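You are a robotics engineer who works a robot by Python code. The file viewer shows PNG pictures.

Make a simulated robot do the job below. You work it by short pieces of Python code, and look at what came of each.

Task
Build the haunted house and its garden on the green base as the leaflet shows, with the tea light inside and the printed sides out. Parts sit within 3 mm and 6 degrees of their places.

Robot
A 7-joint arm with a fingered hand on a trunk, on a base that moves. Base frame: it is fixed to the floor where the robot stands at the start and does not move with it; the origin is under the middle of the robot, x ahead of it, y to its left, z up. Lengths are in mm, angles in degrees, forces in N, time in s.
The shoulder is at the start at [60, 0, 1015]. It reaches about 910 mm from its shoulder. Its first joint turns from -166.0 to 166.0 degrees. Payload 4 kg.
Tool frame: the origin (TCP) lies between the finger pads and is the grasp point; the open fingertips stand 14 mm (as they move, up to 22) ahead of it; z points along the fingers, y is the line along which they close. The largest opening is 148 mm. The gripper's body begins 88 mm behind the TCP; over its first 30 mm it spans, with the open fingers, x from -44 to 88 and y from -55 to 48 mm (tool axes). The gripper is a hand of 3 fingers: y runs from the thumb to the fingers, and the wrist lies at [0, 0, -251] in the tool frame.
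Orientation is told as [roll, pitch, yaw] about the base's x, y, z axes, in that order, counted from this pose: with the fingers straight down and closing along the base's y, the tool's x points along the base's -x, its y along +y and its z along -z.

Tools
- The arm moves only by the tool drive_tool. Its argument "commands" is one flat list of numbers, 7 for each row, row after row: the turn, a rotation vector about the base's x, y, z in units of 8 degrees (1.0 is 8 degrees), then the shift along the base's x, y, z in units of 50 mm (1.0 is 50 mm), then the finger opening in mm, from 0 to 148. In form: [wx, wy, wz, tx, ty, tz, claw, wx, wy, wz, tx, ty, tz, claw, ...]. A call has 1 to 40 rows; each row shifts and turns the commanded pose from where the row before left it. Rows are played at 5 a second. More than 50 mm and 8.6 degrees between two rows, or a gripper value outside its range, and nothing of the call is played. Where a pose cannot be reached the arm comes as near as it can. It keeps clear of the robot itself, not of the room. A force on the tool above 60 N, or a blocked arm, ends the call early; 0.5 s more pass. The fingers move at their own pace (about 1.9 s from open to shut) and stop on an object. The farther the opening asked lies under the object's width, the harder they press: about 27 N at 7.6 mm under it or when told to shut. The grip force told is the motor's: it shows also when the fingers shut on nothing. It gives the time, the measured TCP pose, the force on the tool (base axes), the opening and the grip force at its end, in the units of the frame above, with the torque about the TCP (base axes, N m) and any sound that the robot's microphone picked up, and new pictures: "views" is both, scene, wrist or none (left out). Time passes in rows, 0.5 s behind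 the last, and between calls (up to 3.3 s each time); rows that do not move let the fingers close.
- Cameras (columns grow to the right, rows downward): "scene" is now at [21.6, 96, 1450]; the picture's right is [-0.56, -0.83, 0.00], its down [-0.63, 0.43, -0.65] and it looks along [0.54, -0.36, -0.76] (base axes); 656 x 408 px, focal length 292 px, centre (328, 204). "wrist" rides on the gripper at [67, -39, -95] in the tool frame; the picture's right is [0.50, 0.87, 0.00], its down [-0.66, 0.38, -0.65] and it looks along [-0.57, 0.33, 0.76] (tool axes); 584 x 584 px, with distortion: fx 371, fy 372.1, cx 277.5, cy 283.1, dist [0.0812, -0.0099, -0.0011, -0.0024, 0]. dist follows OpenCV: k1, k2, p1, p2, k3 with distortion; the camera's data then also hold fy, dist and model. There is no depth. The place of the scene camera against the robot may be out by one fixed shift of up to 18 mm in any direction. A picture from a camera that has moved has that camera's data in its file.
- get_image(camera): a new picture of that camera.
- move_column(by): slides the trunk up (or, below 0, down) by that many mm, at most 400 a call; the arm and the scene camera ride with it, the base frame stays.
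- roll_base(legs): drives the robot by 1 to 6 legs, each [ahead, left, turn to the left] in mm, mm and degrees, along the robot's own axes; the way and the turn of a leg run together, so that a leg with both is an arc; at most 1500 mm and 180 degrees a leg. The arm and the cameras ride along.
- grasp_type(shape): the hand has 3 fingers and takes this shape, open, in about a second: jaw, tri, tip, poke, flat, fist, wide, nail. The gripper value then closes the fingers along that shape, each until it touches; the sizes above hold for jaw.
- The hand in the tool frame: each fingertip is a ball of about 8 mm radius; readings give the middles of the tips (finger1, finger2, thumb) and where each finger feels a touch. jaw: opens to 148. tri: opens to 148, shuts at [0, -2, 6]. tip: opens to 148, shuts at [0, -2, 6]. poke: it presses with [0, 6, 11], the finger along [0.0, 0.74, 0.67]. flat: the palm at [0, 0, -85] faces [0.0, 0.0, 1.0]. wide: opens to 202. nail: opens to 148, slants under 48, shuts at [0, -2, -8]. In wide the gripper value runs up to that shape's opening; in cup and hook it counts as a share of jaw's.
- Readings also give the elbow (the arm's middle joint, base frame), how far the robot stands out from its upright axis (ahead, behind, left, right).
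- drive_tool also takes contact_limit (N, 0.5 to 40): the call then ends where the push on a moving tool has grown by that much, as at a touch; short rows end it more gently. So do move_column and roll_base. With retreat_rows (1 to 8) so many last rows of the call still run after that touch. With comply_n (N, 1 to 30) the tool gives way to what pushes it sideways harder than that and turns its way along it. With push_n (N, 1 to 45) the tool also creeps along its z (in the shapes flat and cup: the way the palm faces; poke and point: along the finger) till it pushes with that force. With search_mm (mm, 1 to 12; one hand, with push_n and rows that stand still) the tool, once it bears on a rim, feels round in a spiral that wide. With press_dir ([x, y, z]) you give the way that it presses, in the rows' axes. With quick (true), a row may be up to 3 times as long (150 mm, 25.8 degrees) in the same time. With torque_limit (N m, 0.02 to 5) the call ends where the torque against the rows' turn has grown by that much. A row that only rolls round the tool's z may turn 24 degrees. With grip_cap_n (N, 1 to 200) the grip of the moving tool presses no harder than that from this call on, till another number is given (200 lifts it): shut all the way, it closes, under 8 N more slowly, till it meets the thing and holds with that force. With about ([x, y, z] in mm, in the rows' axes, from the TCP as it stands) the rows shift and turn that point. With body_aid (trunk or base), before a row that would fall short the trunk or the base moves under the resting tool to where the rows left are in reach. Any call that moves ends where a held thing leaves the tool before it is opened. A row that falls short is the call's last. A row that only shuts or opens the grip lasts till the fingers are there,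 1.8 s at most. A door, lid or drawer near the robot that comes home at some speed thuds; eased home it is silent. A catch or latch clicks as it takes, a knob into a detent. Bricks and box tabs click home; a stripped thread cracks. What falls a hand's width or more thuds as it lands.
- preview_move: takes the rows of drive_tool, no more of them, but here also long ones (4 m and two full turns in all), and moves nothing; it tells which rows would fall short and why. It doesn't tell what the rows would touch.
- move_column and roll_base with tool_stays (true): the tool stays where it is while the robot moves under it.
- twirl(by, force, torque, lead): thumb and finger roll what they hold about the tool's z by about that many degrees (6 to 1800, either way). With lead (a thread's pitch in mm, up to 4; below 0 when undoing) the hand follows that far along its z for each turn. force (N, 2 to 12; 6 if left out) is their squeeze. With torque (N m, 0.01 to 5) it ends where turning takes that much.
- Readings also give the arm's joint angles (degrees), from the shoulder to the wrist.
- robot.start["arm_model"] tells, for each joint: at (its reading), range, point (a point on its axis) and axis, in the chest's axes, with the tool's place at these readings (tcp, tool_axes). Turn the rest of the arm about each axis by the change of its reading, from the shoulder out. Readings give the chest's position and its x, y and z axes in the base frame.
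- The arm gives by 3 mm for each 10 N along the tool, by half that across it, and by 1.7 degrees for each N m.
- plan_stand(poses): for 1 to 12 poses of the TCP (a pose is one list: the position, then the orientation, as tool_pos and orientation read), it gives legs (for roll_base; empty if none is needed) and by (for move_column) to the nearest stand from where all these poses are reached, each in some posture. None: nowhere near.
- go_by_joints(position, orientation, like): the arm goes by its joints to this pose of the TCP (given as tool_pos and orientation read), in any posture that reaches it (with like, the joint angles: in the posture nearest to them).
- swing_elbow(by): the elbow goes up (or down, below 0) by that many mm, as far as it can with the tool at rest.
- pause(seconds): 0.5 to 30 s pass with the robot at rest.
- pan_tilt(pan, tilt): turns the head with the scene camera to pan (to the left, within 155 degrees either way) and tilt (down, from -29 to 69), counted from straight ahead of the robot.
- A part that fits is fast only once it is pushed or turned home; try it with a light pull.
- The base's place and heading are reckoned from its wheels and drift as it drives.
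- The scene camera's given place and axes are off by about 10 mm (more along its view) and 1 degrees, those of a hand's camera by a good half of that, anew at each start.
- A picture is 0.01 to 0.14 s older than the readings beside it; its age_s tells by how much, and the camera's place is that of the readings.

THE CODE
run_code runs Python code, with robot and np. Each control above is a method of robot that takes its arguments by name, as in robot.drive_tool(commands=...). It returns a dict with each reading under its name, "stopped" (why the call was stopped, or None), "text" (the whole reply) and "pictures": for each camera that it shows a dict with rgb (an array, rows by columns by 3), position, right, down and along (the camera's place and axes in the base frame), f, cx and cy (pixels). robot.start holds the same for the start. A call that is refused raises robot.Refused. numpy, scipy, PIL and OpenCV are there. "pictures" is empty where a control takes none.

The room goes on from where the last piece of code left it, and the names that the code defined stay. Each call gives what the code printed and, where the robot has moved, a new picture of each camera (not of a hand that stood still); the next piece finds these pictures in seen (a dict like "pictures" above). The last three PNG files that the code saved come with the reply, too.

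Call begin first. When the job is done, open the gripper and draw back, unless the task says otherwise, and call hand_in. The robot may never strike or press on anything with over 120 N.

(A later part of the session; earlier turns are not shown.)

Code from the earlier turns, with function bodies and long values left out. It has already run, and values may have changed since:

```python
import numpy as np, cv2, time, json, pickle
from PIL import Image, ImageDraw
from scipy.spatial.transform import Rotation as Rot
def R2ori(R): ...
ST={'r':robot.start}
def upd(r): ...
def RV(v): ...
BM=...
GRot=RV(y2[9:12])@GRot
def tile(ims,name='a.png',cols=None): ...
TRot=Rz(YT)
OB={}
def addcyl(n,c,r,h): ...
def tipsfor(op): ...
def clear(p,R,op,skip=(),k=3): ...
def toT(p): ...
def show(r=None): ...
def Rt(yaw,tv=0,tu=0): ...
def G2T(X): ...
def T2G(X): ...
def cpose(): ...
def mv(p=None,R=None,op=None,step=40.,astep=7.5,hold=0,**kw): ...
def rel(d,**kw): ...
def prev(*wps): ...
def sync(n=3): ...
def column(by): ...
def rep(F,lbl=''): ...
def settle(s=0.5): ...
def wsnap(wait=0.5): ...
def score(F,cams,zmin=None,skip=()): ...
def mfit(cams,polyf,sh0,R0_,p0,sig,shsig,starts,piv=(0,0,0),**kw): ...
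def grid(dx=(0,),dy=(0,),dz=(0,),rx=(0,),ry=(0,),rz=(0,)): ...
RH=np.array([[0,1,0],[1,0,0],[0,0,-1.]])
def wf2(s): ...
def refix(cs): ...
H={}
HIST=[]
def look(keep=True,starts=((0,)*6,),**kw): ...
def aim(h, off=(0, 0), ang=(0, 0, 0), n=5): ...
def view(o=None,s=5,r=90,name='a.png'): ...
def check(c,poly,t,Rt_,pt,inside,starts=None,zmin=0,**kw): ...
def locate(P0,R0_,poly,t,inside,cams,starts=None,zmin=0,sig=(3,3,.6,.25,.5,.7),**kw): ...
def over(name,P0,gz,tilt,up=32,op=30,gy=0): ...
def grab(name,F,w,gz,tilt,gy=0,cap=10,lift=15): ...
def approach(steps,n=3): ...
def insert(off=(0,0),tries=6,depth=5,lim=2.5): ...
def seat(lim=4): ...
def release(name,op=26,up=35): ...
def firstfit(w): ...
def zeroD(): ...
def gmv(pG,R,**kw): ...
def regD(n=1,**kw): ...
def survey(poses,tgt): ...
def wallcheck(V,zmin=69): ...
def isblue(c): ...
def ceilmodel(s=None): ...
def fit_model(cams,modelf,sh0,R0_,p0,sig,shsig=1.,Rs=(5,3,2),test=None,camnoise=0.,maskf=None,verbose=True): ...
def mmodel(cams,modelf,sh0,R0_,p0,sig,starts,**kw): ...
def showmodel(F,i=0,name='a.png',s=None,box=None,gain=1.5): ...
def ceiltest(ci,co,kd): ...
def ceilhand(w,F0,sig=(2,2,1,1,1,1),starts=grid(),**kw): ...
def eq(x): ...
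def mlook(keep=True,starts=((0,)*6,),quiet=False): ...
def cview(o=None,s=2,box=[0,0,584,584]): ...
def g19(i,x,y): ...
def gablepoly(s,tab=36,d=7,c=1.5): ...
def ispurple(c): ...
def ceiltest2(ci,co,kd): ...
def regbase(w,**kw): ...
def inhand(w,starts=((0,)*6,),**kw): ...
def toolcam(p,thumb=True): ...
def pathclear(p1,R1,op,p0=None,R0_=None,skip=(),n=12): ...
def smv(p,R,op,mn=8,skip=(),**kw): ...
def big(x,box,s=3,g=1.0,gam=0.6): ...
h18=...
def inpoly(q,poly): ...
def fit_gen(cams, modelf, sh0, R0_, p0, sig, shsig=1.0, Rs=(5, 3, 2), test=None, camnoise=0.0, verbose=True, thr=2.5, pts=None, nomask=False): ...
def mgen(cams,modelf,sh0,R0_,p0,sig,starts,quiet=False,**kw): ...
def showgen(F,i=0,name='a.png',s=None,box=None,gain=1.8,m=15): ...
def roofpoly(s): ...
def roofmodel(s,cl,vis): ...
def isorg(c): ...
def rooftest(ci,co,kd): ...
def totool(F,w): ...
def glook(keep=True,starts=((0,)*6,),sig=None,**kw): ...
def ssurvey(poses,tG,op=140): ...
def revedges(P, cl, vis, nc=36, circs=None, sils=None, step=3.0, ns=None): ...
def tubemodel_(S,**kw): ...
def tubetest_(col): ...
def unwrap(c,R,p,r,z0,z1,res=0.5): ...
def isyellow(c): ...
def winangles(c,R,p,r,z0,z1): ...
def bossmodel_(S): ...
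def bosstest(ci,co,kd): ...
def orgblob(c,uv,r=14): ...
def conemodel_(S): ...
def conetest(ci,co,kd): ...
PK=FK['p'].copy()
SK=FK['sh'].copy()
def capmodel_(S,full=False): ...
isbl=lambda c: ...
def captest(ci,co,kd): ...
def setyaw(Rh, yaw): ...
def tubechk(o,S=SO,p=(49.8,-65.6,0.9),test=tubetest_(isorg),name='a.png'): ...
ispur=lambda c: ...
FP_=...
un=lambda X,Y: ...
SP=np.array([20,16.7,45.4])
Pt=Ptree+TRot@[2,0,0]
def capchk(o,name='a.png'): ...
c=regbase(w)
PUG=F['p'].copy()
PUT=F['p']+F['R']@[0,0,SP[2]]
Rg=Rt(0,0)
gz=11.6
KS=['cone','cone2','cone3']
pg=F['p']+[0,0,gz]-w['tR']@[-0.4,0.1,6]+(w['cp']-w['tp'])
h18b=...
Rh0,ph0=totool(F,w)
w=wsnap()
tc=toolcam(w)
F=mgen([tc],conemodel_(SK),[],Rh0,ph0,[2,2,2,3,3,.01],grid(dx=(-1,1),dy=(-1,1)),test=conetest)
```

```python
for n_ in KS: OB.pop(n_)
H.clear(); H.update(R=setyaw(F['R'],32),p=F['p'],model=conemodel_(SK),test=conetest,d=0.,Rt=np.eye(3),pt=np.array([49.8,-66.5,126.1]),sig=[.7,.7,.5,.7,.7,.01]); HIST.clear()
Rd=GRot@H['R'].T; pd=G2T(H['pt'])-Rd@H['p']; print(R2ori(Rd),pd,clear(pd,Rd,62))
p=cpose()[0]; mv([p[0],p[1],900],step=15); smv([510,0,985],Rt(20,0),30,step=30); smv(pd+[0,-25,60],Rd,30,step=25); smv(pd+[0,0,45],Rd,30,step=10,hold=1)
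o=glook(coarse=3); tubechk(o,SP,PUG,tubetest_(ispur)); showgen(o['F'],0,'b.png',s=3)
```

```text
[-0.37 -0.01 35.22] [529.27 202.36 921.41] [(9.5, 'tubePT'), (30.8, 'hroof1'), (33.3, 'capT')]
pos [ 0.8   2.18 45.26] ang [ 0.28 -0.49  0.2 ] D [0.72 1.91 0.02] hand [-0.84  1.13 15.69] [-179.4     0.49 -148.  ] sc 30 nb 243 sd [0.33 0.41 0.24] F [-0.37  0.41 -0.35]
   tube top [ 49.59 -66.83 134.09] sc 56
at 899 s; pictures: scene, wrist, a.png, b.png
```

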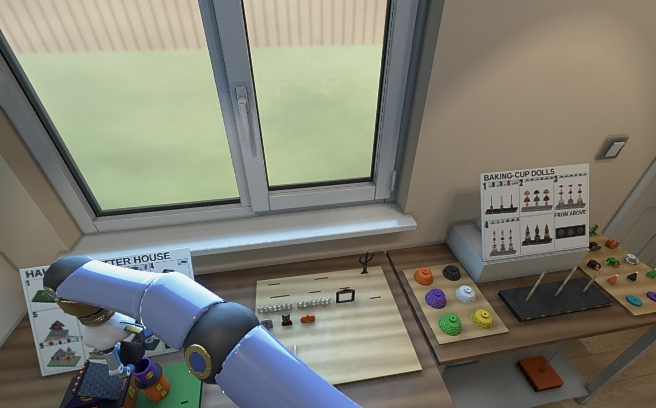

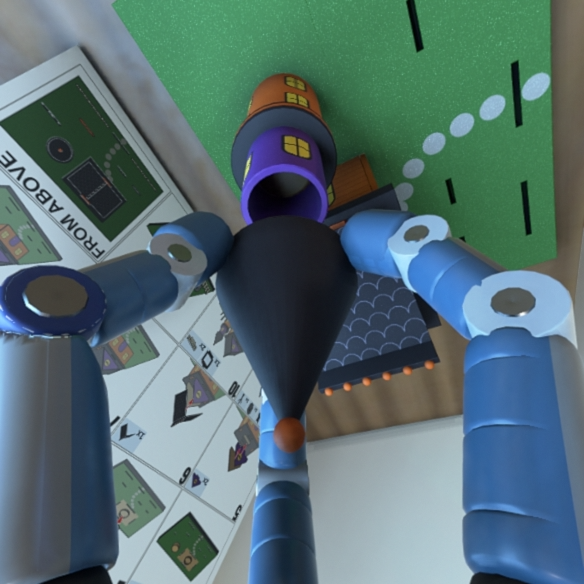

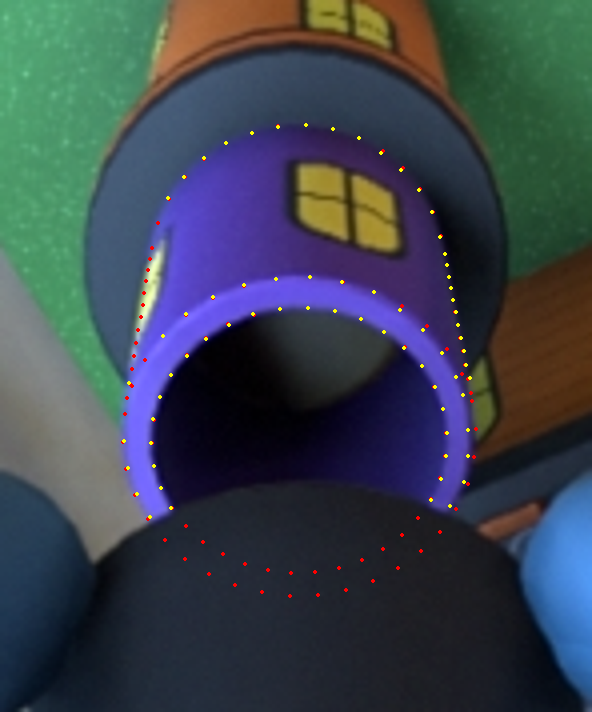

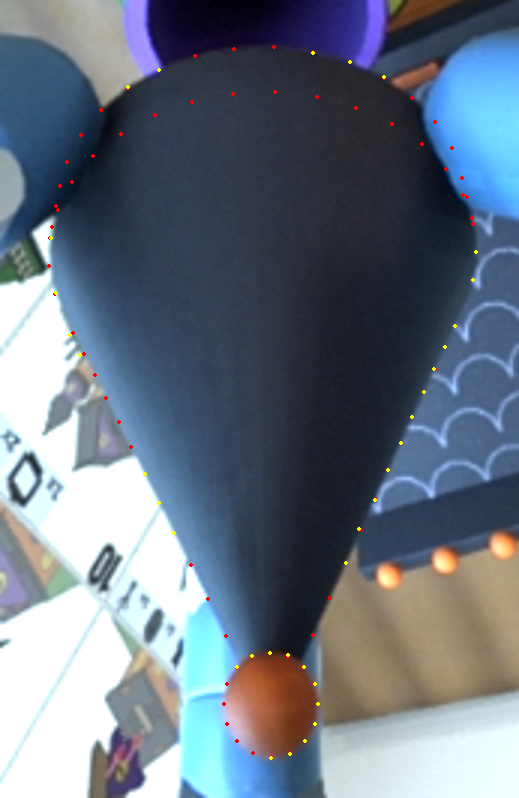

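```python
H['pt']=np.array([49.65,-66.75,126.3])
for h in (28,18,12):
    r=mv(*aim(h,n=3),step=8,hold=1,contact_limit=2); o=glook(); 
    if h>15: tubechk(o,SP,PUG,tubetest_(ispur),None)
    if r['stopped']: break
if not r['stopped']:
    p,R=aim(-2,n=3); p0=cpose()[0]; mv([p[0],p[1],p0[2]],step=3)
    r=mv(p,step=1,contact_limit=2); show(); o=glook(keep=False)
```

```text
pos [ 0.67 -0.22 28.04] ang [ 0.12 -0.36  0.21] D [1.33 1.63 0.16] hand [-0.78  1.16 15.78] [-179.54    0.39 -148.  ] sc 28 nb 240 sd [0.3  0.39 0.22] F [-0.15 -0.08 -0.48]
   tube top [ 49.62 -66.79 134.01] sc 45
pos [ 0.25 -1.37 17.55] ang [-0.23  0.03  0.2 ] D [ 1.29  0.47 -0.33] hand [-0.76  1.13 15.81] [-179.61    0.38 -148.  ] sc 30 nb 241 sd [0.29 0.36 0.2 ] F [ 0.04 -0.04 -0.01]
   tube top [ 49.68 -66.73 133.91] sc 37
pos [ 0.57 -0.03 11.2 ] ang [-0.22 -0.07  0.19] D [ 1.65  1.16 -0.84] hand [-0.9   1.27 15.81] [-179.63    0.47 -148.  ] sc 33 nb 232 sd [0.29 0.35 0.21] F [-0.51  0.24 -0.25]
t 906.8 pos [528.27 200.67 921.1 ] ori [-0.2   0.7  35.29] F [0.02 0.22 0.8 ] Tq [ 0.02 -0.03 -0.01] open 45.1 grip 11.7 stop stopped in row 14: the force on the tool changed by as much as was asked; the commanded pose now lies on the row's line, as far along as the tool got q [-41.7, 70.6, 28.6, 39.1, -27.8, 75.2, -65.5] ('touch', [[21.4, 12.9, 6.3], [-21.9, 13.8, 5.0], [0.1, -23.0, 5.1]])
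pos [-0.09 -0.46 -0.18] ang [ 0.12 -0.18  0.19] D [ 1.24  0.62 -0.02] hand [-0.98  1.28 15.57] [-179.34    0.57 -147.99] sc 30 nb 197 sd [0.28 0.35 0.2 ] F [-0.27 -0.    1.18]
at 907 s; pictures: scene, wrist
```

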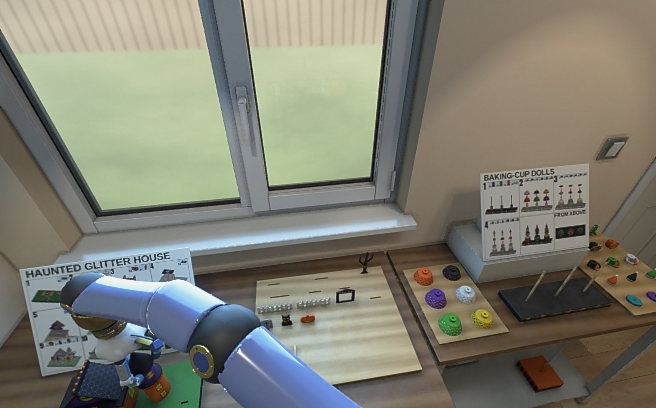

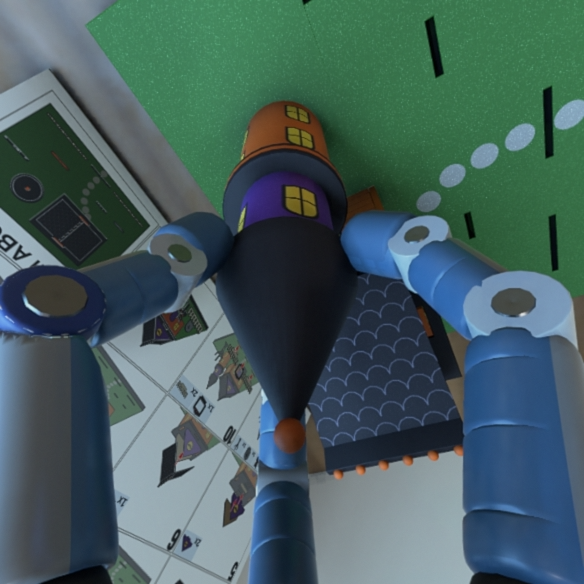

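```python
r=rel([0,0,0],op=64,hold=3); rel([0,0,50],step=8,hold=1)
w=wsnap(); c=regbase(w)
F=mgen([c],conemodel_(SK),[],np.eye(3),H['pt'],[2,2,2,1,1,.01],grid(dx=(-1,1)),test=conetest); showgen(F,0,'a.png',s=3,gain=1.3,m=60)
addcyl('coneT',G2T([50,-66,133]),25,16); addcyl('coneT2',G2T([50,-66,133]),19,32); addcyl('coneT3',G2T([50,-66,133]),12,48); addcyl('coneT4',G2T([50,-66,133]),6,67)
p,R=cpose(); R1=RV([4,-3,0])@R; print(prev((p+[0,0,45],R1)),pathclear(p+[0,0,45],R1,64))
smv(p+[0,0,45],R1,64,step=10); smv([480,60,1020],Rt(10,0),64)
```

```text
reg [ 1.99  1.43  0.47 -0.08 -0.11  0.1 ] sd [0.37 0.45 0.25 0.08 0.07 0.03] n [103, 85, 0, 44] med 0.06
p [ 49.44 -67.34 126.4 ] rot [ 0.03 -0.06 -0.  ] sd [0.08 0.09 0.22 0.14 0.09 0.01] shape [] n [54] scores [50, 50]
every row is in reach (16.6, 'coneT3', np.float64(0.0))
at 914 s; pictures: scene, wrist, a.png
```

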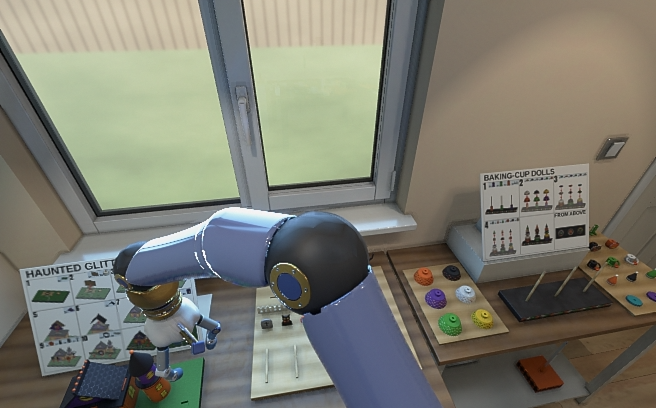

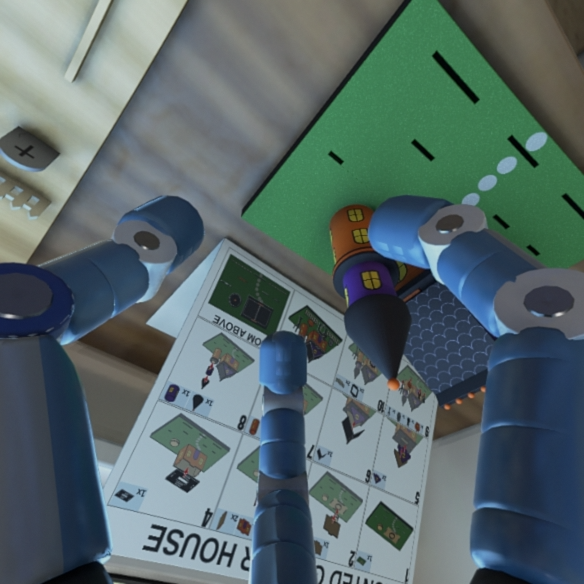

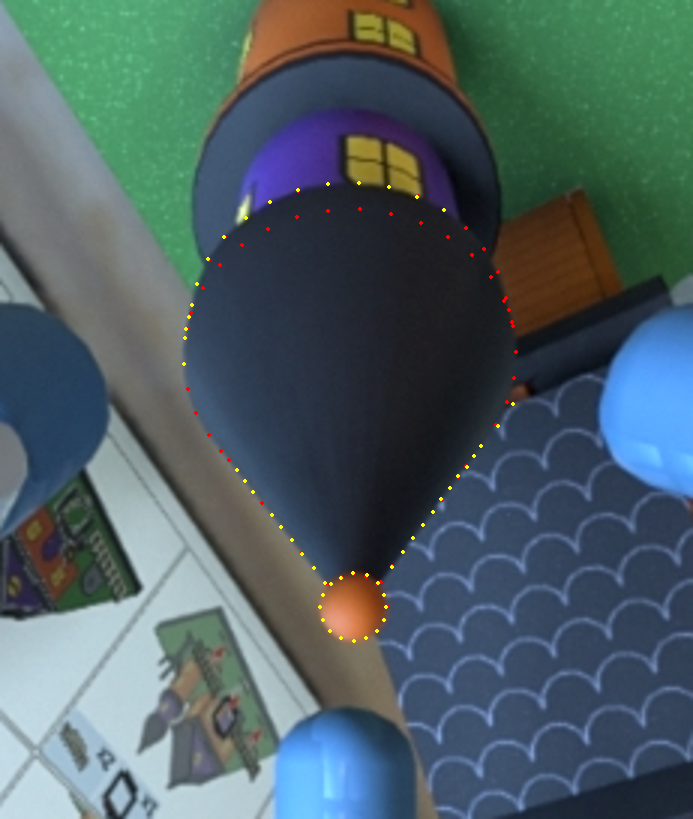

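```python
def Rplate(roll,lean=0):  # tool in the plate's frame: thumb on the printed side, hand leaning toward -y by roll, toward -x by lean
    return RV([0,-lean,0])@RV([roll,0,0])@Rt(-90,0)
print(Rplate(20)[:,2],Rplate(0,8)[:,2],Rt(-90,-8)[:,2])
for roll_ in (0,10,15,20,25):
  for lean in(0,5):
    R=GRot@Rplate(roll_,lean); p=G2T([8,-130+4,55])-R@[0,-2.7,6]
    print(roll_,lean,clear(p,R,5,['base'],2),clear(p,R,20,['base'],2),clear(p+[0,0,30],R,20,['base'],2))
print(RH)
r=robot.pan_tilt(pan=-75,tilt=55); upd(r); Image.fromarray(r['pictures']['scene']['rgb']).resize((1312,816)).save('a.png')
```

```text
[ 0.    0.34 -0.94] [ 0.14  0.   -0.99] [ 0.14  0.   -0.99]
0 0 [(-6.3, 'capT'), (-4.3, 'coneT')] [(-9.6, 'capT'), (-7.7, 'tubePT')] [(-11.2, 'coneT'), (-7.7, 'tubePT')]
0 5 [(-3.3, 'capT'), (-0.1, 'coneT')] [(-7.0, 'capT'), (-4.7, 'tubePT')] [(-9.8, 'coneT'), (-4.6, 'tubePT')]
10 0 [(2.0, 'capT'), (4.4, 'tubePT')] [(-1.4, 'capT'), (-0.3, 'tubePT')] [(-5.3, 'coneT'), (0.7, 'coneT2')]
10 5 [(4.7, 'capT'), (6.9, 'tubePT')] [(1.1, 'capT'), (2.3, 'tubePT')] [(-2.7, 'coneT'), (3.3, 'coneT2')]
15 0 [(6.0, 'capT'), (8.6, 'tubePT')] [(2.4, 'capT'), (4.0, 'tubePT')] [(-1.0, 'coneT'), (5.0, 'coneT2')]
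15 5 [(8.7, 'capT'), (11.0, 'tubePT')] [(5.0, 'capT'), (6.5, 'tubePT')] [(1.5, 'coneT'), (7.5, 'coneT2')]
20 0 [(10.1, 'capT'), (13.0, 'tubePT')] [(6.4, 'capT'), (8.7, 'tubePT')] [(3.7, 'coneT'), (9.7, 'coneT2')]
20 5 [(12.6, 'capT'), (15.3, 'tubePT')] [(9.0, 'capT'), (11.0, 'tubePT')] [(6.0, 'coneT'), (12.0, 'coneT2')]
25 0 [(14.2, 'capT'), (17.7, 'tubePT')] [(10.5, 'capT'), (13.6, 'tubePT')] [(8.6, 'coneT'), (14.6, 'coneT2')]
25 5 [(16.3, 'capT'), (19.8, 'tubePT')] [(12.5, 'capT'), (15.2, 'coneT')] [(10.7, 'coneT'), (16.7, 'coneT2')]
[[ 0.  1.  0.]
 [ 1.  0.  0.]
 [ 0.  0. -1.]]
at 916 s; pictures: scene, wrist, a.png
```

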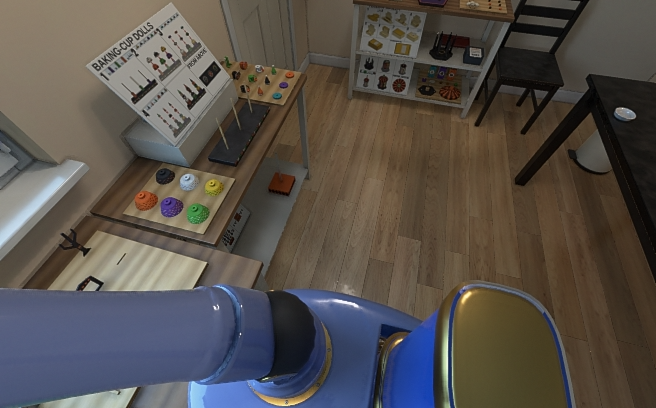

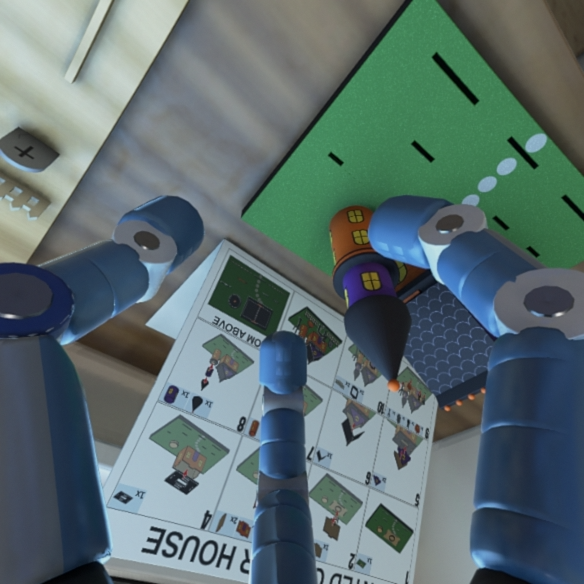

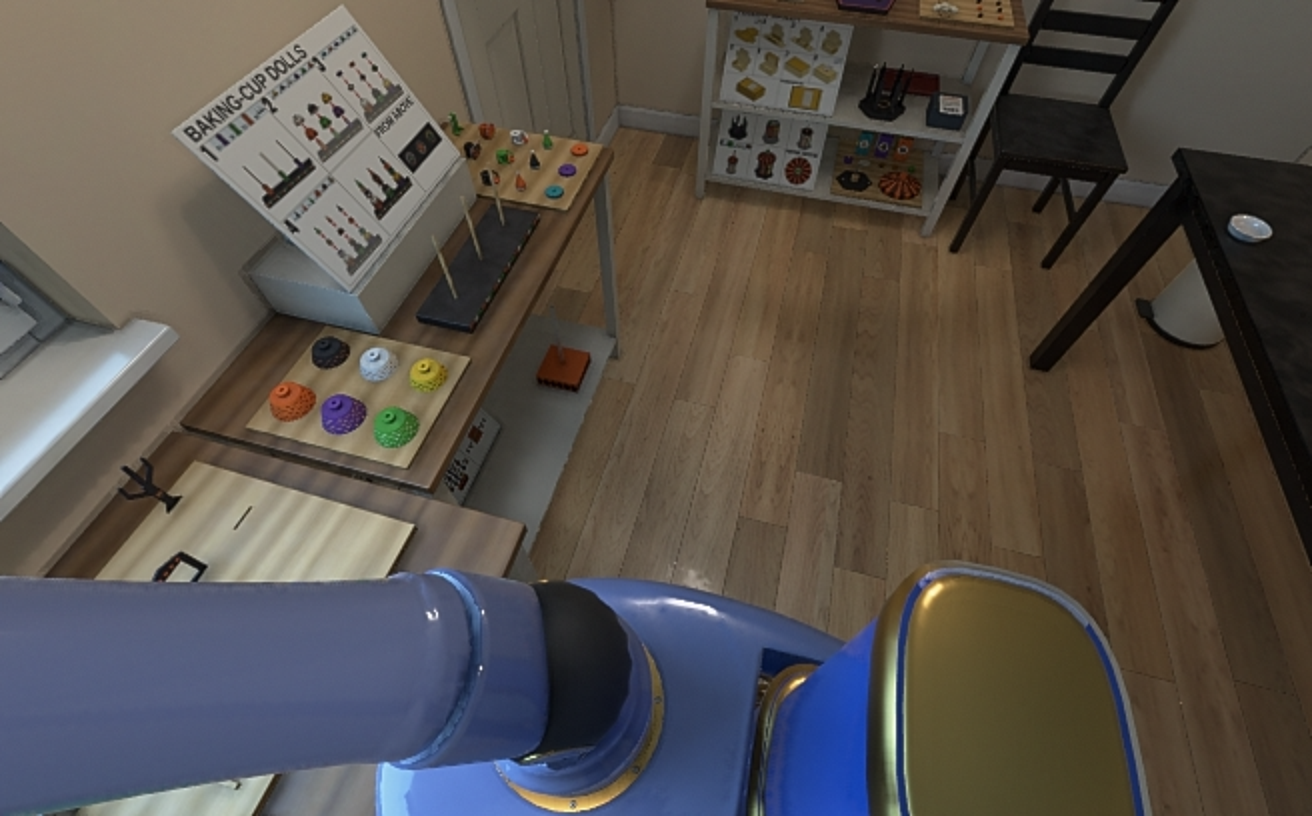

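```python
def Rplate(roll,lean=0,yaw=-90): return RV([0,-lean,0])@RV([roll,0,0])@Rt(yaw,0)
for roll_ in (0,5,10,15):
  for lean in(0,8):
    R=GRot@Rplate(roll_,lean,-30); p=G2T([8-2.7,-130+4,55])-R@[0,0,6]
    print(roll_,lean,clear(p,R,5,['base'],2),clear(p,R,20,['base'],2),clear(p+[0,0,30],R,20,['base'],2))
print({k:v for k,v in ST['r'].items() if 'stand' in k or 'ahead' in k})
smv([480,-100,1000],Rt(0,0),64)
r=robot.pan_tilt(pan=-50,tilt=62); upd(r); sc=toT(r['pictures']['scene']); Image.fromarray(sc['rgb']).resize((1312,816)).save('a.png')
```

```text
0 0 [(4.7, 'coneT'), (6.3, 'coneT2')] [(4.7, 'coneT'), (6.3, 'coneT2')] [(15.1, 'coneT3'), (19.0, 'coneT2')]
0 8 [(15.0, 'coneT'), (17.7, 'coneT2')] [(15.0, 'coneT'), (17.7, 'coneT2')] [(24.5, 'coneT'), (26.3, 'coneT3')]
5 0 [(11.9, 'coneT'), (13.6, 'coneT2')] [(11.9, 'coneT'), (13.6, 'coneT2')] [(22.7, 'coneT3'), (25.5, 'coneT2')]
5 8 [(21.4, 'coneT'), (23.8, 'coneT2')] [(21.4, 'coneT'), (23.8, 'coneT2')] [(27.9, 'capT'), (28.7, 'coneT')]
10 0 [(19.6, 'coneT'), (21.7, 'coneT2')] [(19.6, 'coneT'), (21.7, 'coneT2')] [(28.0, 'capT'), (30.9, 'coneT3')]
10 8 [(28.3, 'coneT'), (29.5, 'capT')] [(28.3, 'capT'), (28.3, 'coneT')] [(28.6, 'capT'), (32.8, 'coneT')]
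15 0 [(27.6, 'coneT'), (30.3, 'coneT2')] [(27.6, 'coneT'), (29.3, 'capT')] [(28.7, 'capT'), (33.3, 'tubeO')]
15 8 [(31.6, 'capT'), (35.6, 'coneT')] [(30.0, 'capT'), (32.8, 'tubeO')] [(28.7, 'capT'), (33.9, 'tubeO')]
{'stands out': [482.0, 340.0, 416.0, 310.0]}
at 919 s; pictures: scene, wrist, a.png
```

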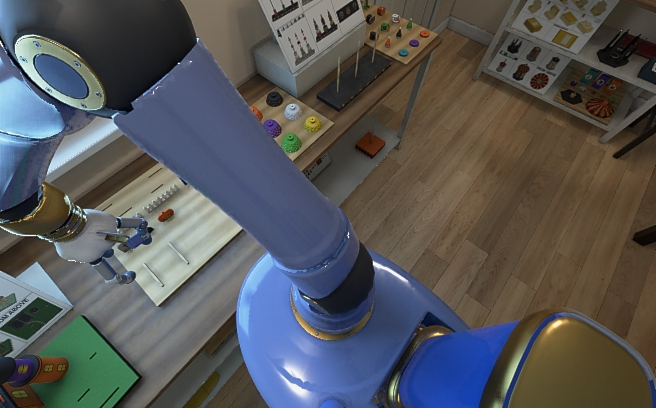

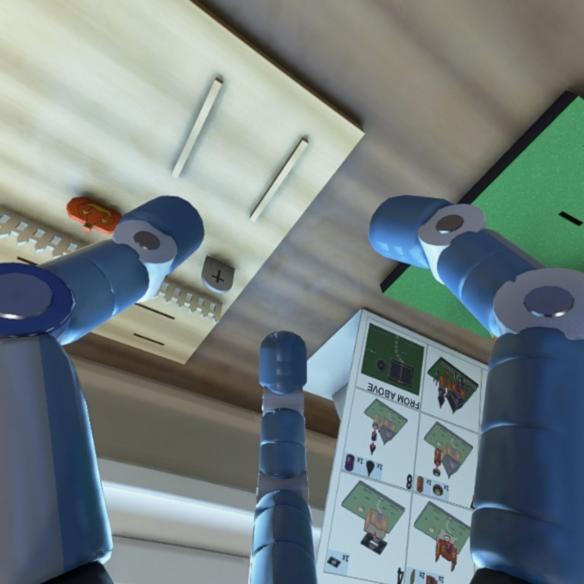

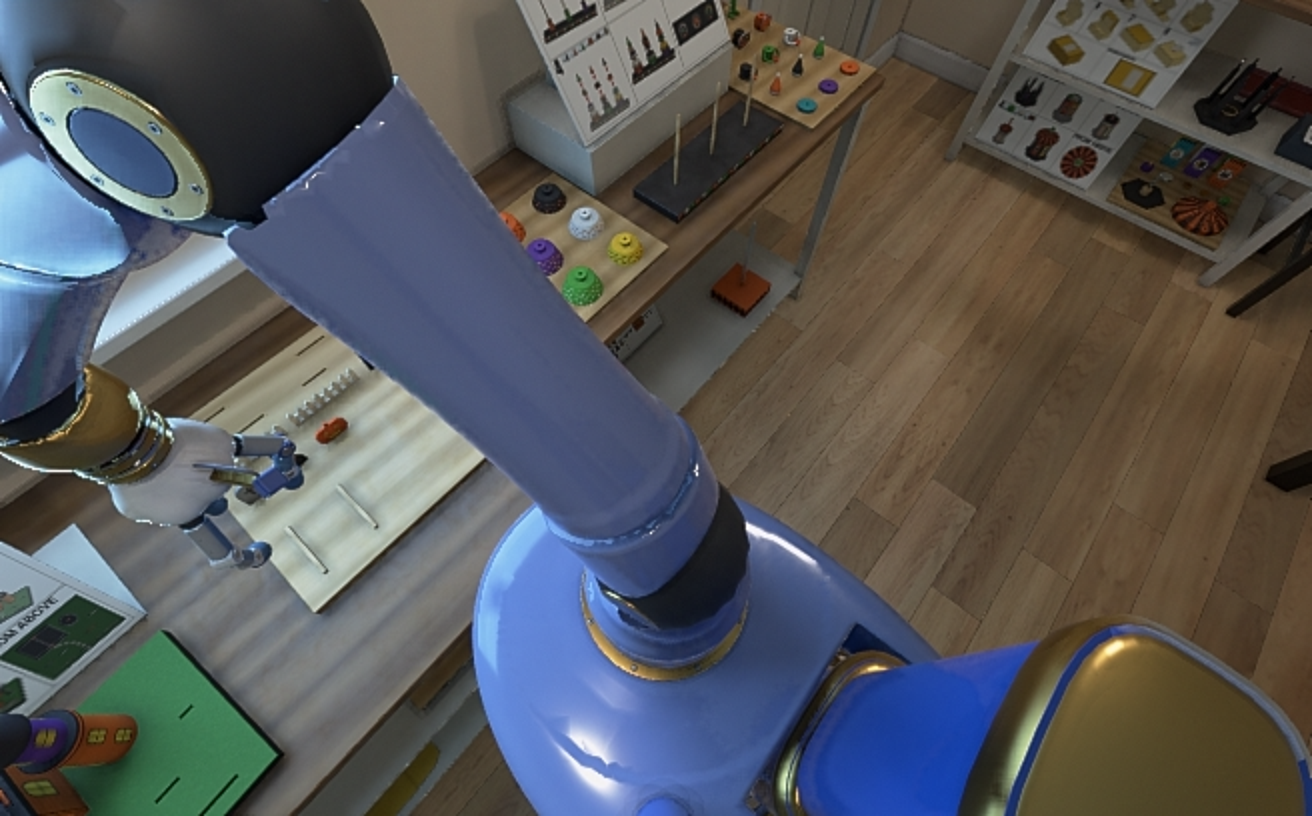

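```python
h21=h18b.replace("pts=None,nomask=False):","pts=None,nomask=False,piv=(0,0,0)):").replace("ps=lambda x:(R0_@RV(x[3:6]),p0+R0_@x[:3])","piv=np.array(piv,float); ps=lambda x:(R0_@RV(x[3:6]),p0+R0_@(piv+x[:3])-R0_@RV(x[3:6])@piv)")+'''
def mgen(cams,modelf,sh0,R0_,p0,sig,starts,quiet=False,piv=(0,0,0),**kw):
    out=[]; piv=np.array(piv,float)
    for st in starts:
        st=np.array(st,float); R=R0_@RV(st[3:])
        try: out.append(fit_gen(cams,modelf,sh0,R,np.array(p0,float)+R0_@(piv+st[:3])-R@piv,sig,verbose=False,piv=piv,**kw))
        except Exception as e: err=e
    if not out: raise err
    out.sort(key=lambda F:-F['score']); F=out[0]
    if not quiet: print('p',F['p'],'rot',Rot.from_matrix(F['R']).as_euler('xyz',degrees=True),'sd',F['sd'][:6],'n',[len(e[0]) for e in F['E']],'scores',[int(f['score']) for f in out[:5]])
    return F
def prism_(poly,t=3.9,step=2.,zmin=None,holes=(),shapef=None):
    def ccw(P):
        P=np.array(P,float); return 1 if (P[:,0]*np.roll(P[:,1],-1)-P[:,1]*np.roll(P[:,0],-1)).sum()>0 else -1
    loops0=[np.array(poly,float)]+[np.array(h,float) for h in holes]; sg=[ccw(loops0[0])]+[-ccw(h) for h in loops0[1:]]
    I0=[];I1=[];fr=[];SG=[];k0=0
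    for P,g in zip(loops0,sg):
        for i in range(len(P)):
            j=(i+1)%len(P); Ln=np.linalg.norm(P[j]-P[i]); n=max(1,int(round((Ln-1.5)/step))); m=min(.5,1./Ln)
            I0+=[k0+i]*n; I1+=[k0+j]*n; fr+=list(np.linspace(m,1-m,n) if n>1 else [.5]); SG+=[g]*n
        k0+=len(P)
    I0=np.array(I0);I1=np.array(I1);fr=np.array(fr)[:,None];SG=np.array(SG)[:,None]; n=len(I0)
    def f(s,cl,vis):
        loops=loops0 if len(s)==0 else shapef(s); A=np.concatenate(loops); a,b=A[I0],A[I1]; q=a+fr*(b-a); tt=(b-a)/np.linalg.norm(b-a,axis=1)[:,None]; nn=SG*np.c_[tt[:,1],-tt[:,0]]
        sx=np.repeat([-1.,1.],n); X=np.c_[sx*t/2,np.r_[q,q]]; T_=np.c_[0*sx,np.r_[tt,tt]]; N=np.c_[0*sx,np.r_[nn,nn]]
        d=cl-X; fa=d[:,0]*sx>0; fb=(N*d).sum(1)>0; kd=np.where(fa&fb,1,0); v=None
        if vis:
            d/=np.linalg.norm(d,axis=1)[:,None]; Q=(X+0.15*N)[:,None]+d[:,None]*np.arange(.5,30,.5)[None,:,None]; ins=inpoly(Q[...,1:],loops[0])
            for h in loops[1:]: ins&=~inpoly(Q[...,1:],h)
            v=(fa|fb)&~((np.abs(Q[...,0])<t/2)&ins).any(1)
            zm=zmin() if callable(zmin) else zmin
            if zm is not None: v&=X[:,2]>=zm-1e-6
        return X,T_,N,kd,v
    return f
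def withtab(out,L,d=10,ch=2):
    # out: outline from the viewer's right foot corner to the left one, in (x to the viewer's right, z)
    P=list(out)+[(-L/2,0),(-L/2,-d+ch),(-L/2+ch,-d),(L/2-ch,-d),(L/2,-d+ch),(L/2,0)]; P=np.array(P,float); P[:,0]*=-1; return P
def darktest(ci,co,kd): return np.where(kd==0,(ci.sum(1)<0.75*co.sum(1))&(ci[:,0]<ci[:,2]*1.3+4)&(ci[:,1]<ci[:,2]*1.25+4),False)
def glook(keep=True,starts=((0,)*6,),sig=None,**kw):
    w=wsnap(); c=regbase(w,verbose=False,**kw); tc=toolcam(w)
    F=mgen([tc],H['model'],[],H['R'],H['p'],sig or H.get('sig',[1.,1.,.7,1.,1.,1]),starts,quiet=True,test=H['test'],Rs=H.get('Rs',(4,2.5,2)),piv=H.get('piv',(0,0,0)))
    if keep and not H.get('freeze'): H['R'],H['p']=F['R'],F['p']
    Rp=c['tR']@F['R']; pp=c['tp']+c['tR']@F['p']; Rt_,pt=H['Rt'],H['pt']
    tab=Rt_.T@(pp+Rp@[0,0,-H['d']]-pt); ang=Rot.from_matrix(Rt_.T@Rp).as_rotvec(degrees=True)
    o=dict(w=w,c=c,F=F,tab=tab,ang=ang,D=c['tp']-T2G(w['cp']),dR=c['tR']@(GRot.T@w['cR']).T,Rp=Rp,pp=pp)
    if keep: HIST.append(o)
    print('pos',tab,'ang',ang,'D',o['D'],'hand',F['p'],Rot.from_matrix(H.get('R0',np.eye(3)).T@F['R']).as_rotvec(degrees=True),'sc %d'%F['score'],'nb',len(c['E']),'sd',c['sd'][:3],'F',w['F']); H['last']=o; return o
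'''
exec(h21)
TO=np.array([(15,0),(6,13),(5.9,56.5),(24.3,74.5),(24.5,78),(27,94.5),(24.8,97),(22.2,95),(20.2,78.3),(4.2,62.8),(7.3,104),(3.8,108),(0.3,104.5),(-2.9,62),(-6,62),(-6,51.8),(-20.5,69.5),(-18.2,88.5),(-20,90.7),(-22.2,88.8),(-24.5,70.5),(-25.3,67.5),(-6,43.5),(-6,13),(-15,0)],float)
def treeshape(s):
    o=TO.copy(); o[2:-2]+=s[2:].reshape(-1,2); o[0,0]+=s[0]; o[-1,0]-=s[0]; o[1]+=[0,s[1]]; o[-2]+=[0,s[1]]; return [withtab(o,16)]
m=prism_(withtab(TO,16),zmin=0,shapef=treeshape)
FT=mgen(FP_['cams'],m,np.zeros(2+2*(len(TO)-4)),TRot,Pt,[2,2,.5,.5,1.5,1],grid(),shsig=.8,test=darktest,Rs=(3,2,2))
TREE=treeshape(FT['sh'])[0]; print(np.round(TREE,1).tolist())
tile([showgen(FT,i,None,s=5,gain=1.5) for i in range(3)],'a.png')
robot.pan_tilt(pan=-12,tilt=40); column(-70); sync()
```

```text
p [ 808.01 -427.78  775.26] rot [ 0.15 -0.   -2.31] sd [0.07 0.05 0.1  0.12 0.06 0.12] n [171, 183, 179] scores [512]
[[-14.7, 0.0], [-6.0, 11.7], [-5.8, 55.8], [-24.7, 74.8], [-24.4, 78.2], [-27.1, 94.7], [-25.1, 97.2], [-22.9, 94.9], [-20.2, 78.6], [-3.7, 62.1], [-7.3, 104.8], [-4.8, 107.4], [-0.5, 104.2], [3.2, 62.1], [6.1, 62.1], [5.8, 51.2], [20.8, 69.7], [18.1, 88.4], [20.1, 90.7], [22.1, 88.8], [25.0, 70.6], [26.2, 67.2], [5.9, 42.2], [6.0, 11.7], [14.7, 0.0], [8.0, 0.0], [8.0, -8.0], [6.0, -10.0], [-6.0, -10.0], [-8.0, -8.0], [-8.0, 0.0]]
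chest [-58.7, -295.9, 1074.1] [-510.0, 80.0] None
at 925 s; pictures: scene, wrist, a.png
```

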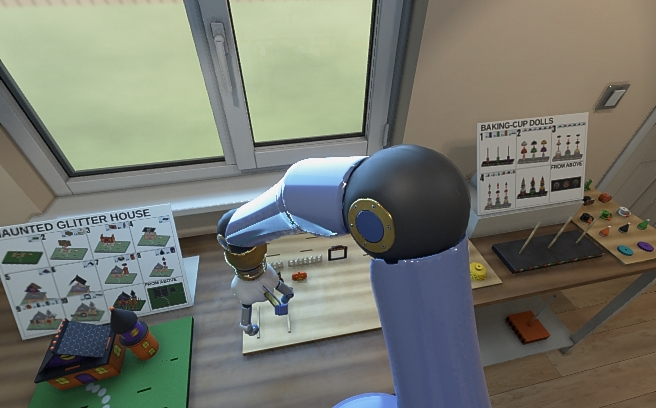

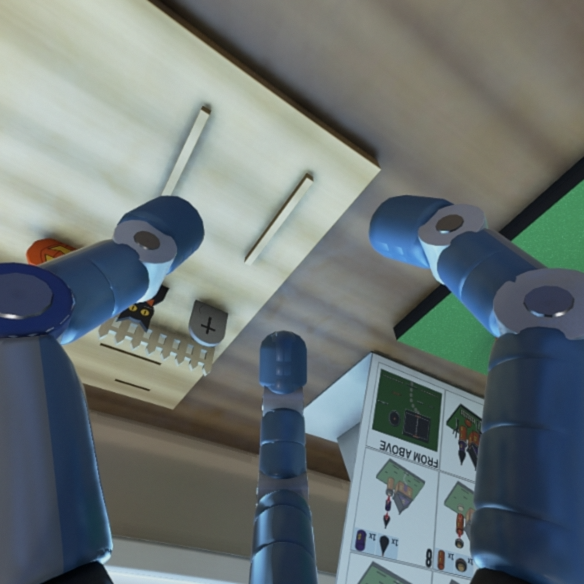

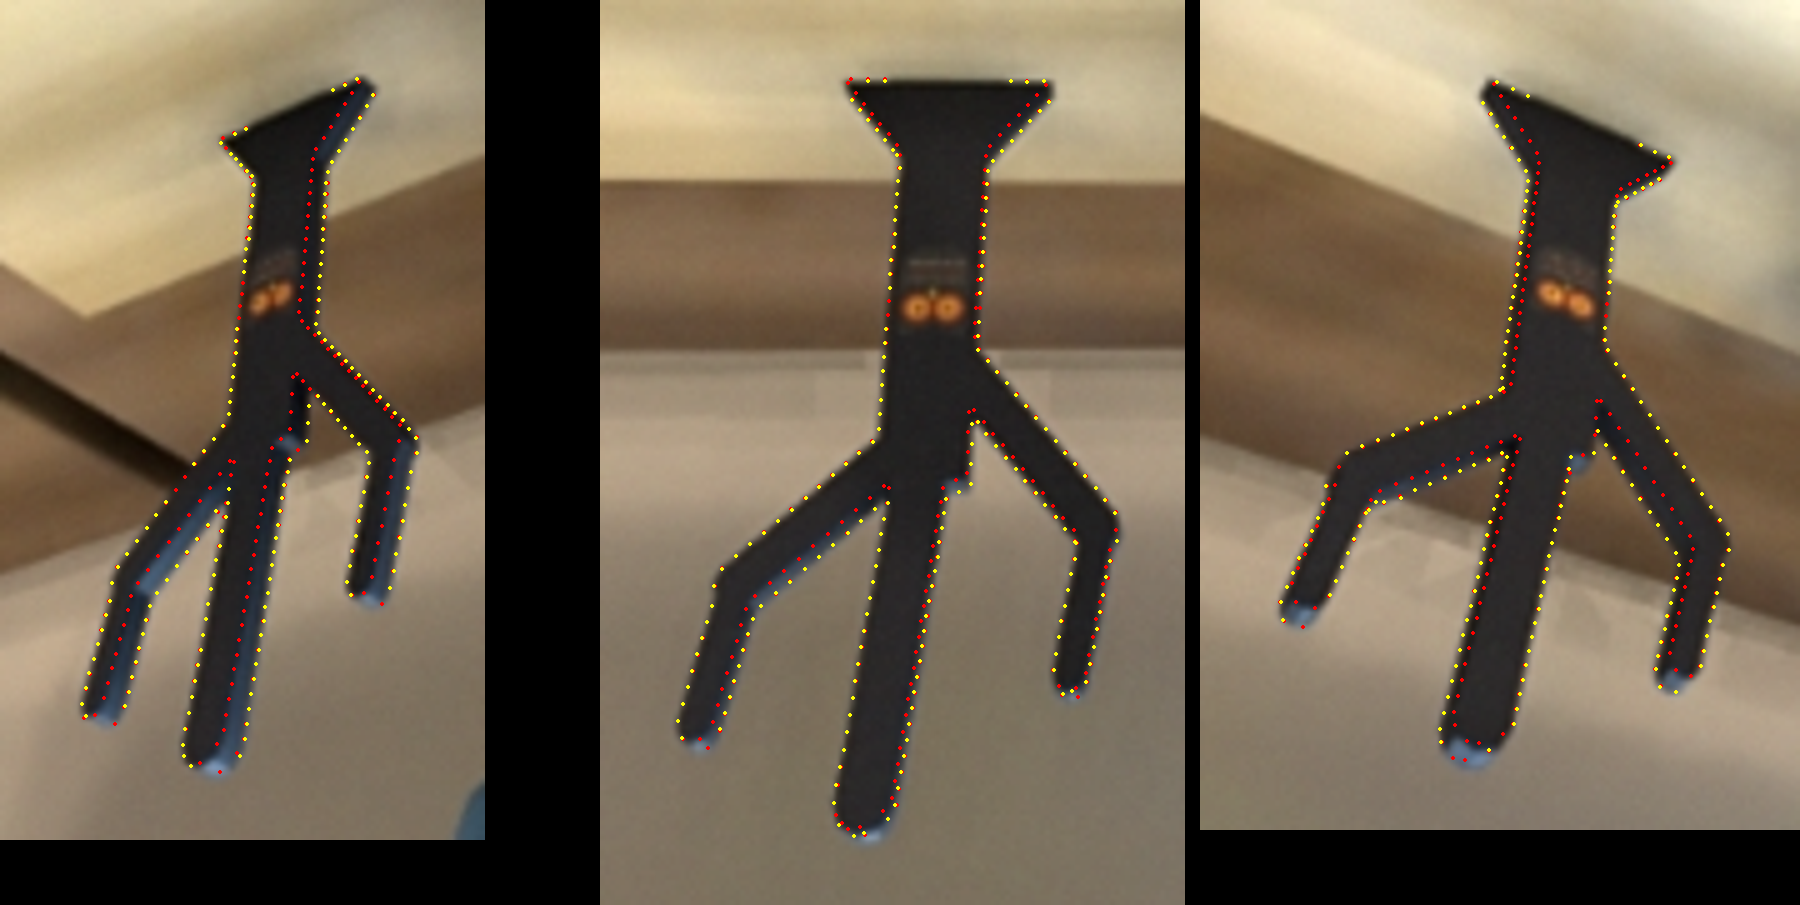

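```python
TS=['tree','tree2','tree3','tree4']; Ptr=FT['p'].copy(); gp=np.array([0,4.3,57.])
Rg=TRot@Rplate(7,11,-30); pg=Ptr+TRot@(gp-[2.7,0,0])-Rg@[0,0,6]
print(pg,clear(pg,Rg,40,TS)); print(prev((pg+[-80,40,130],Rg),(pg+[-15,0,75],Rg),(pg+[0,0,30],Rg),(pg,Rg)))
```

```text
[ 804.31 -424.06  838.11] [(39.1, 'sill'), (41.2, 'tray'), (69.7, 'gate')]
every row is in reach
at 925 s; pictures: scene, wrist
```

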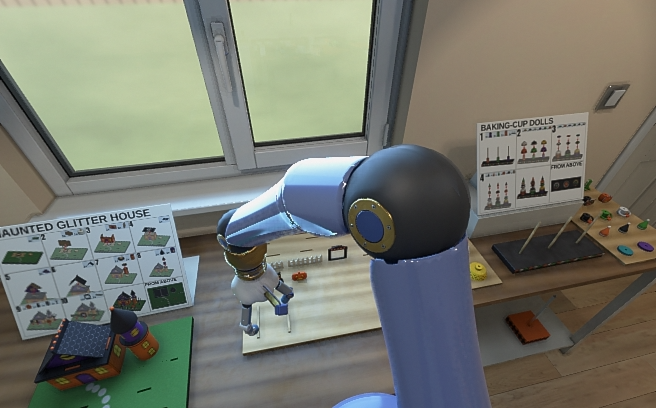

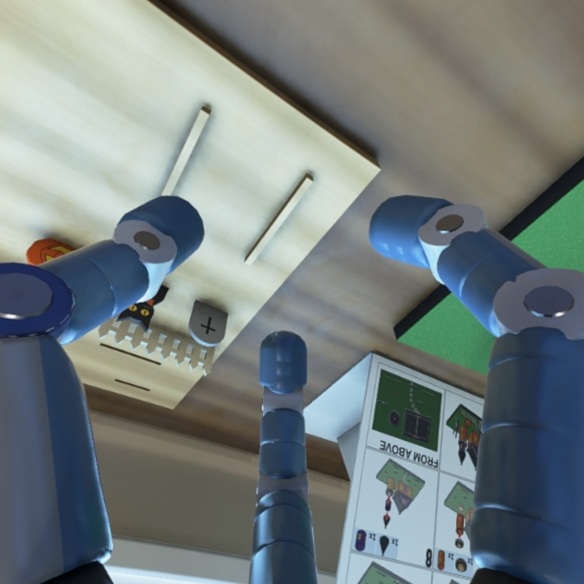

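```python
mT=prism_(TREE,zmin=0)
mv(op=40,hold=3); smv(pg+[-90,50,130],Rg,40,step=30); smv(pg+[3,0,78],Rg,40,step=20,hold=1)
def loc(model,R,p,test,starts=grid(dx=(-2,0,2),dy=(-2,0,2)),sig=(2,2,1.,.3,.5,.5),w=None,**kw):
    w=w or wsnap(); F=mgen([w],model,[],R,p,sig,starts,test=test,Rs=(4,2.5,2),**kw); return w,F
w,F=loc(mT,TRot,Ptr,darktest); print(w['tp']-w['cp'])
def gpose(F,w,gp,off): return F['p']+F['R']@(gp+[off,0,0])-w['tR']@[0,0,6]+(w['cp']-w['tp'])
pg=gpose(F,w,gp,-2.7)
mv([pg[0]+4,pg[1],cpose()[0][2]],step=5); r=mv(pg+[4,0,10],step=6,contact_limit=2,hold=1); show()
w,F=loc(mT,TRot,F['p'],darktest); Rh0,ph0=totool(F,w); print('grip point in plate frame',Rh0.T@([0,0,6]-ph0)); showgen(F,0,'a.png',s=3,gain=1.5)
```

```text
p [ 807.47 -427.22  775.95] rot [ 0.16 -0.04 -2.18] sd [0.12 0.05 0.21 0.04 0.05 0.12] n [174] scores [160, 160, 160, 160, 160]
[ 0.39 -0.12 -0.96]
t 936.0 pos [ 807.92 -423.75  850.8 ] ori [ 11.8   -5.9  -32.01] F [-0.16 -0.39  0.8 ] Tq [ 0.03  0.01 -0.02] open 40.0 grip 0.0 stop None q [16.8, 75.8, 14.4, 26.3, -4.9, 69.0, -71.6]
p [ 807.99 -427.67  775.96] rot [ 0.15 -0.1  -2.31] sd [0.1  0.04 0.1  0.03 0.06 0.15] n [152] scores [142, 142, 142, 142, 142]
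grip point in plate frame [ 1.32  4.99 69.2 ]
at 937 s; pictures: scene, wrist, a.png
```

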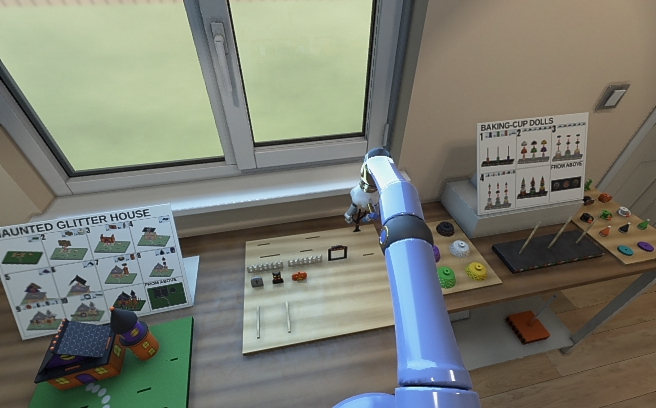

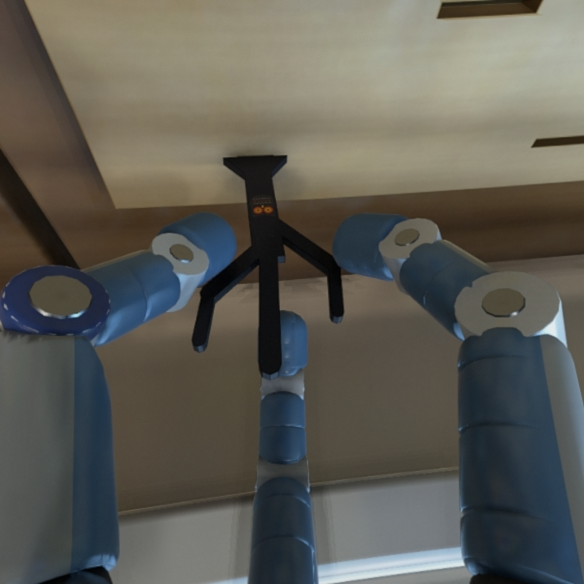

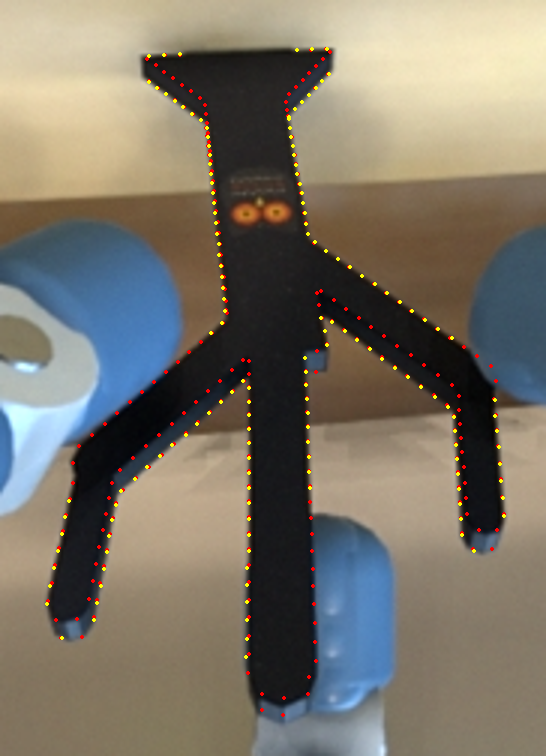

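```python
gp=np.array([0,4.3,57.6])
pg=gpose(F,w,gp,-2.7); r=mv(pg,step=3,contact_limit=2,hold=1); rel([0,0,0],op=18,hold=3)
w,F=loc(mT,TRot,F['p'],darktest); Rh0,ph0=totool(F,w); print('grip point in plate frame',Rh0.T@([0,0,6]-ph0)); print('tips',(tipsfor(5)-ph0)@Rh0)
```

```text
p [ 808.49 -427.64  776.11] rot [ 0.17 -0.1  -2.85] sd [0.11 0.04 0.09 0.04 0.07 0.22] n [110] scores [103, 102, 102, 102, 56]
grip point in plate frame [-3.54  4.35 57.28]
tips [[-9.01 13.31 57.38]
 [ 6.77  4.48 59.28]
 [-8.38 -4.73 55.19]]
at 941 s; pictures: scene, wrist
```

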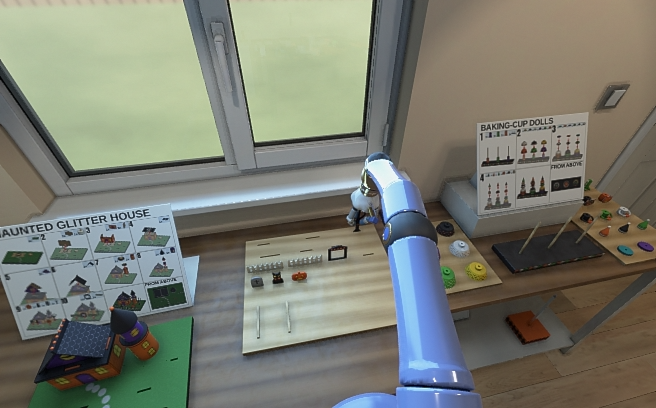

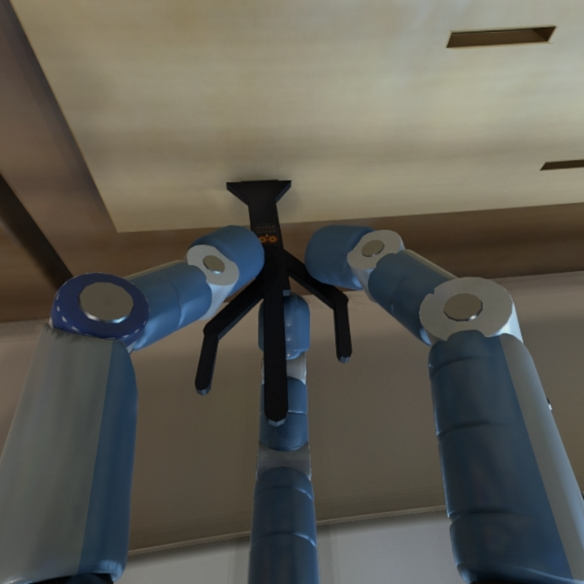

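```python
r=rel([0,0,0],op=0,hold=3,grip_cap_n=12); show()
r=rel([0,0,16],step=2,contact_limit=6,hold=1); show()
mTf=prism_(TREE,zmin=lambda:H.get('zmin'))
H.clear(); H.update(model=mTf,test=darktest,d=10.,Rt=np.eye(3),pt=np.array([BM['tree'][0],BM['tree'][1],0.]),piv=gp,R0=Rh0,sig=[.5,.7,.7,1,1.5,1.5]); HIST.clear(); print(BM['tree'])
w=wsnap(); tc=toolcam(w)
F=mgen([tc],mTf,[],Rh0,ph0,[1,1,1,2,4,3],grid(ry=(-9,-6,-3,0,3),dx=(-.8,0)),test=darktest,piv=gp); print(Rot.from_matrix(Rh0.T@F['R']).as_rotvec(degrees=True)); showgen(F,0,'a.png',s=3,gain=1.5)
```

```text
t 942.1 pos [ 804.15 -423.79  839.2 ] ori [ 11.7   -5.9  -32.11] F [-0.08  0.15  0.04] Tq [ 0.01  0.02 -0.01] open 1.4 grip 11.3 stop None q [17.6, 74.2, 14.4, 31.9, -4.9, 65.2, -71.6] ('touch', [None, [-5.5, 3.0, 6.1], None])
t 944.1 pos [ 802.04 -423.15  854.6 ] ori [ 11.8   -6.   -32.01] F [ 0.05  0.13 -0.3 ] Tq [0.06 0.01 0.  ] open 1.5 grip 12.3 stop None q [17.6, 73.0, 14.4, 31.5, -4.8, 66.7, -71.5] ('touch', [None, [-5.0, 2.8, 6.4], None])
[8, -130, 4.25, 16.6]
p [ -0.74 -12.33  61.08] rot [173.8  -10.33 149.47] sd [0.14 0.04 0.27 0.05 0.16 0.36] n [79] scores [74, 74, 74, 74, 74]
[ 0.64 -0.76  2.45]
at 945 s; pictures: scene, wrist, a.png
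```

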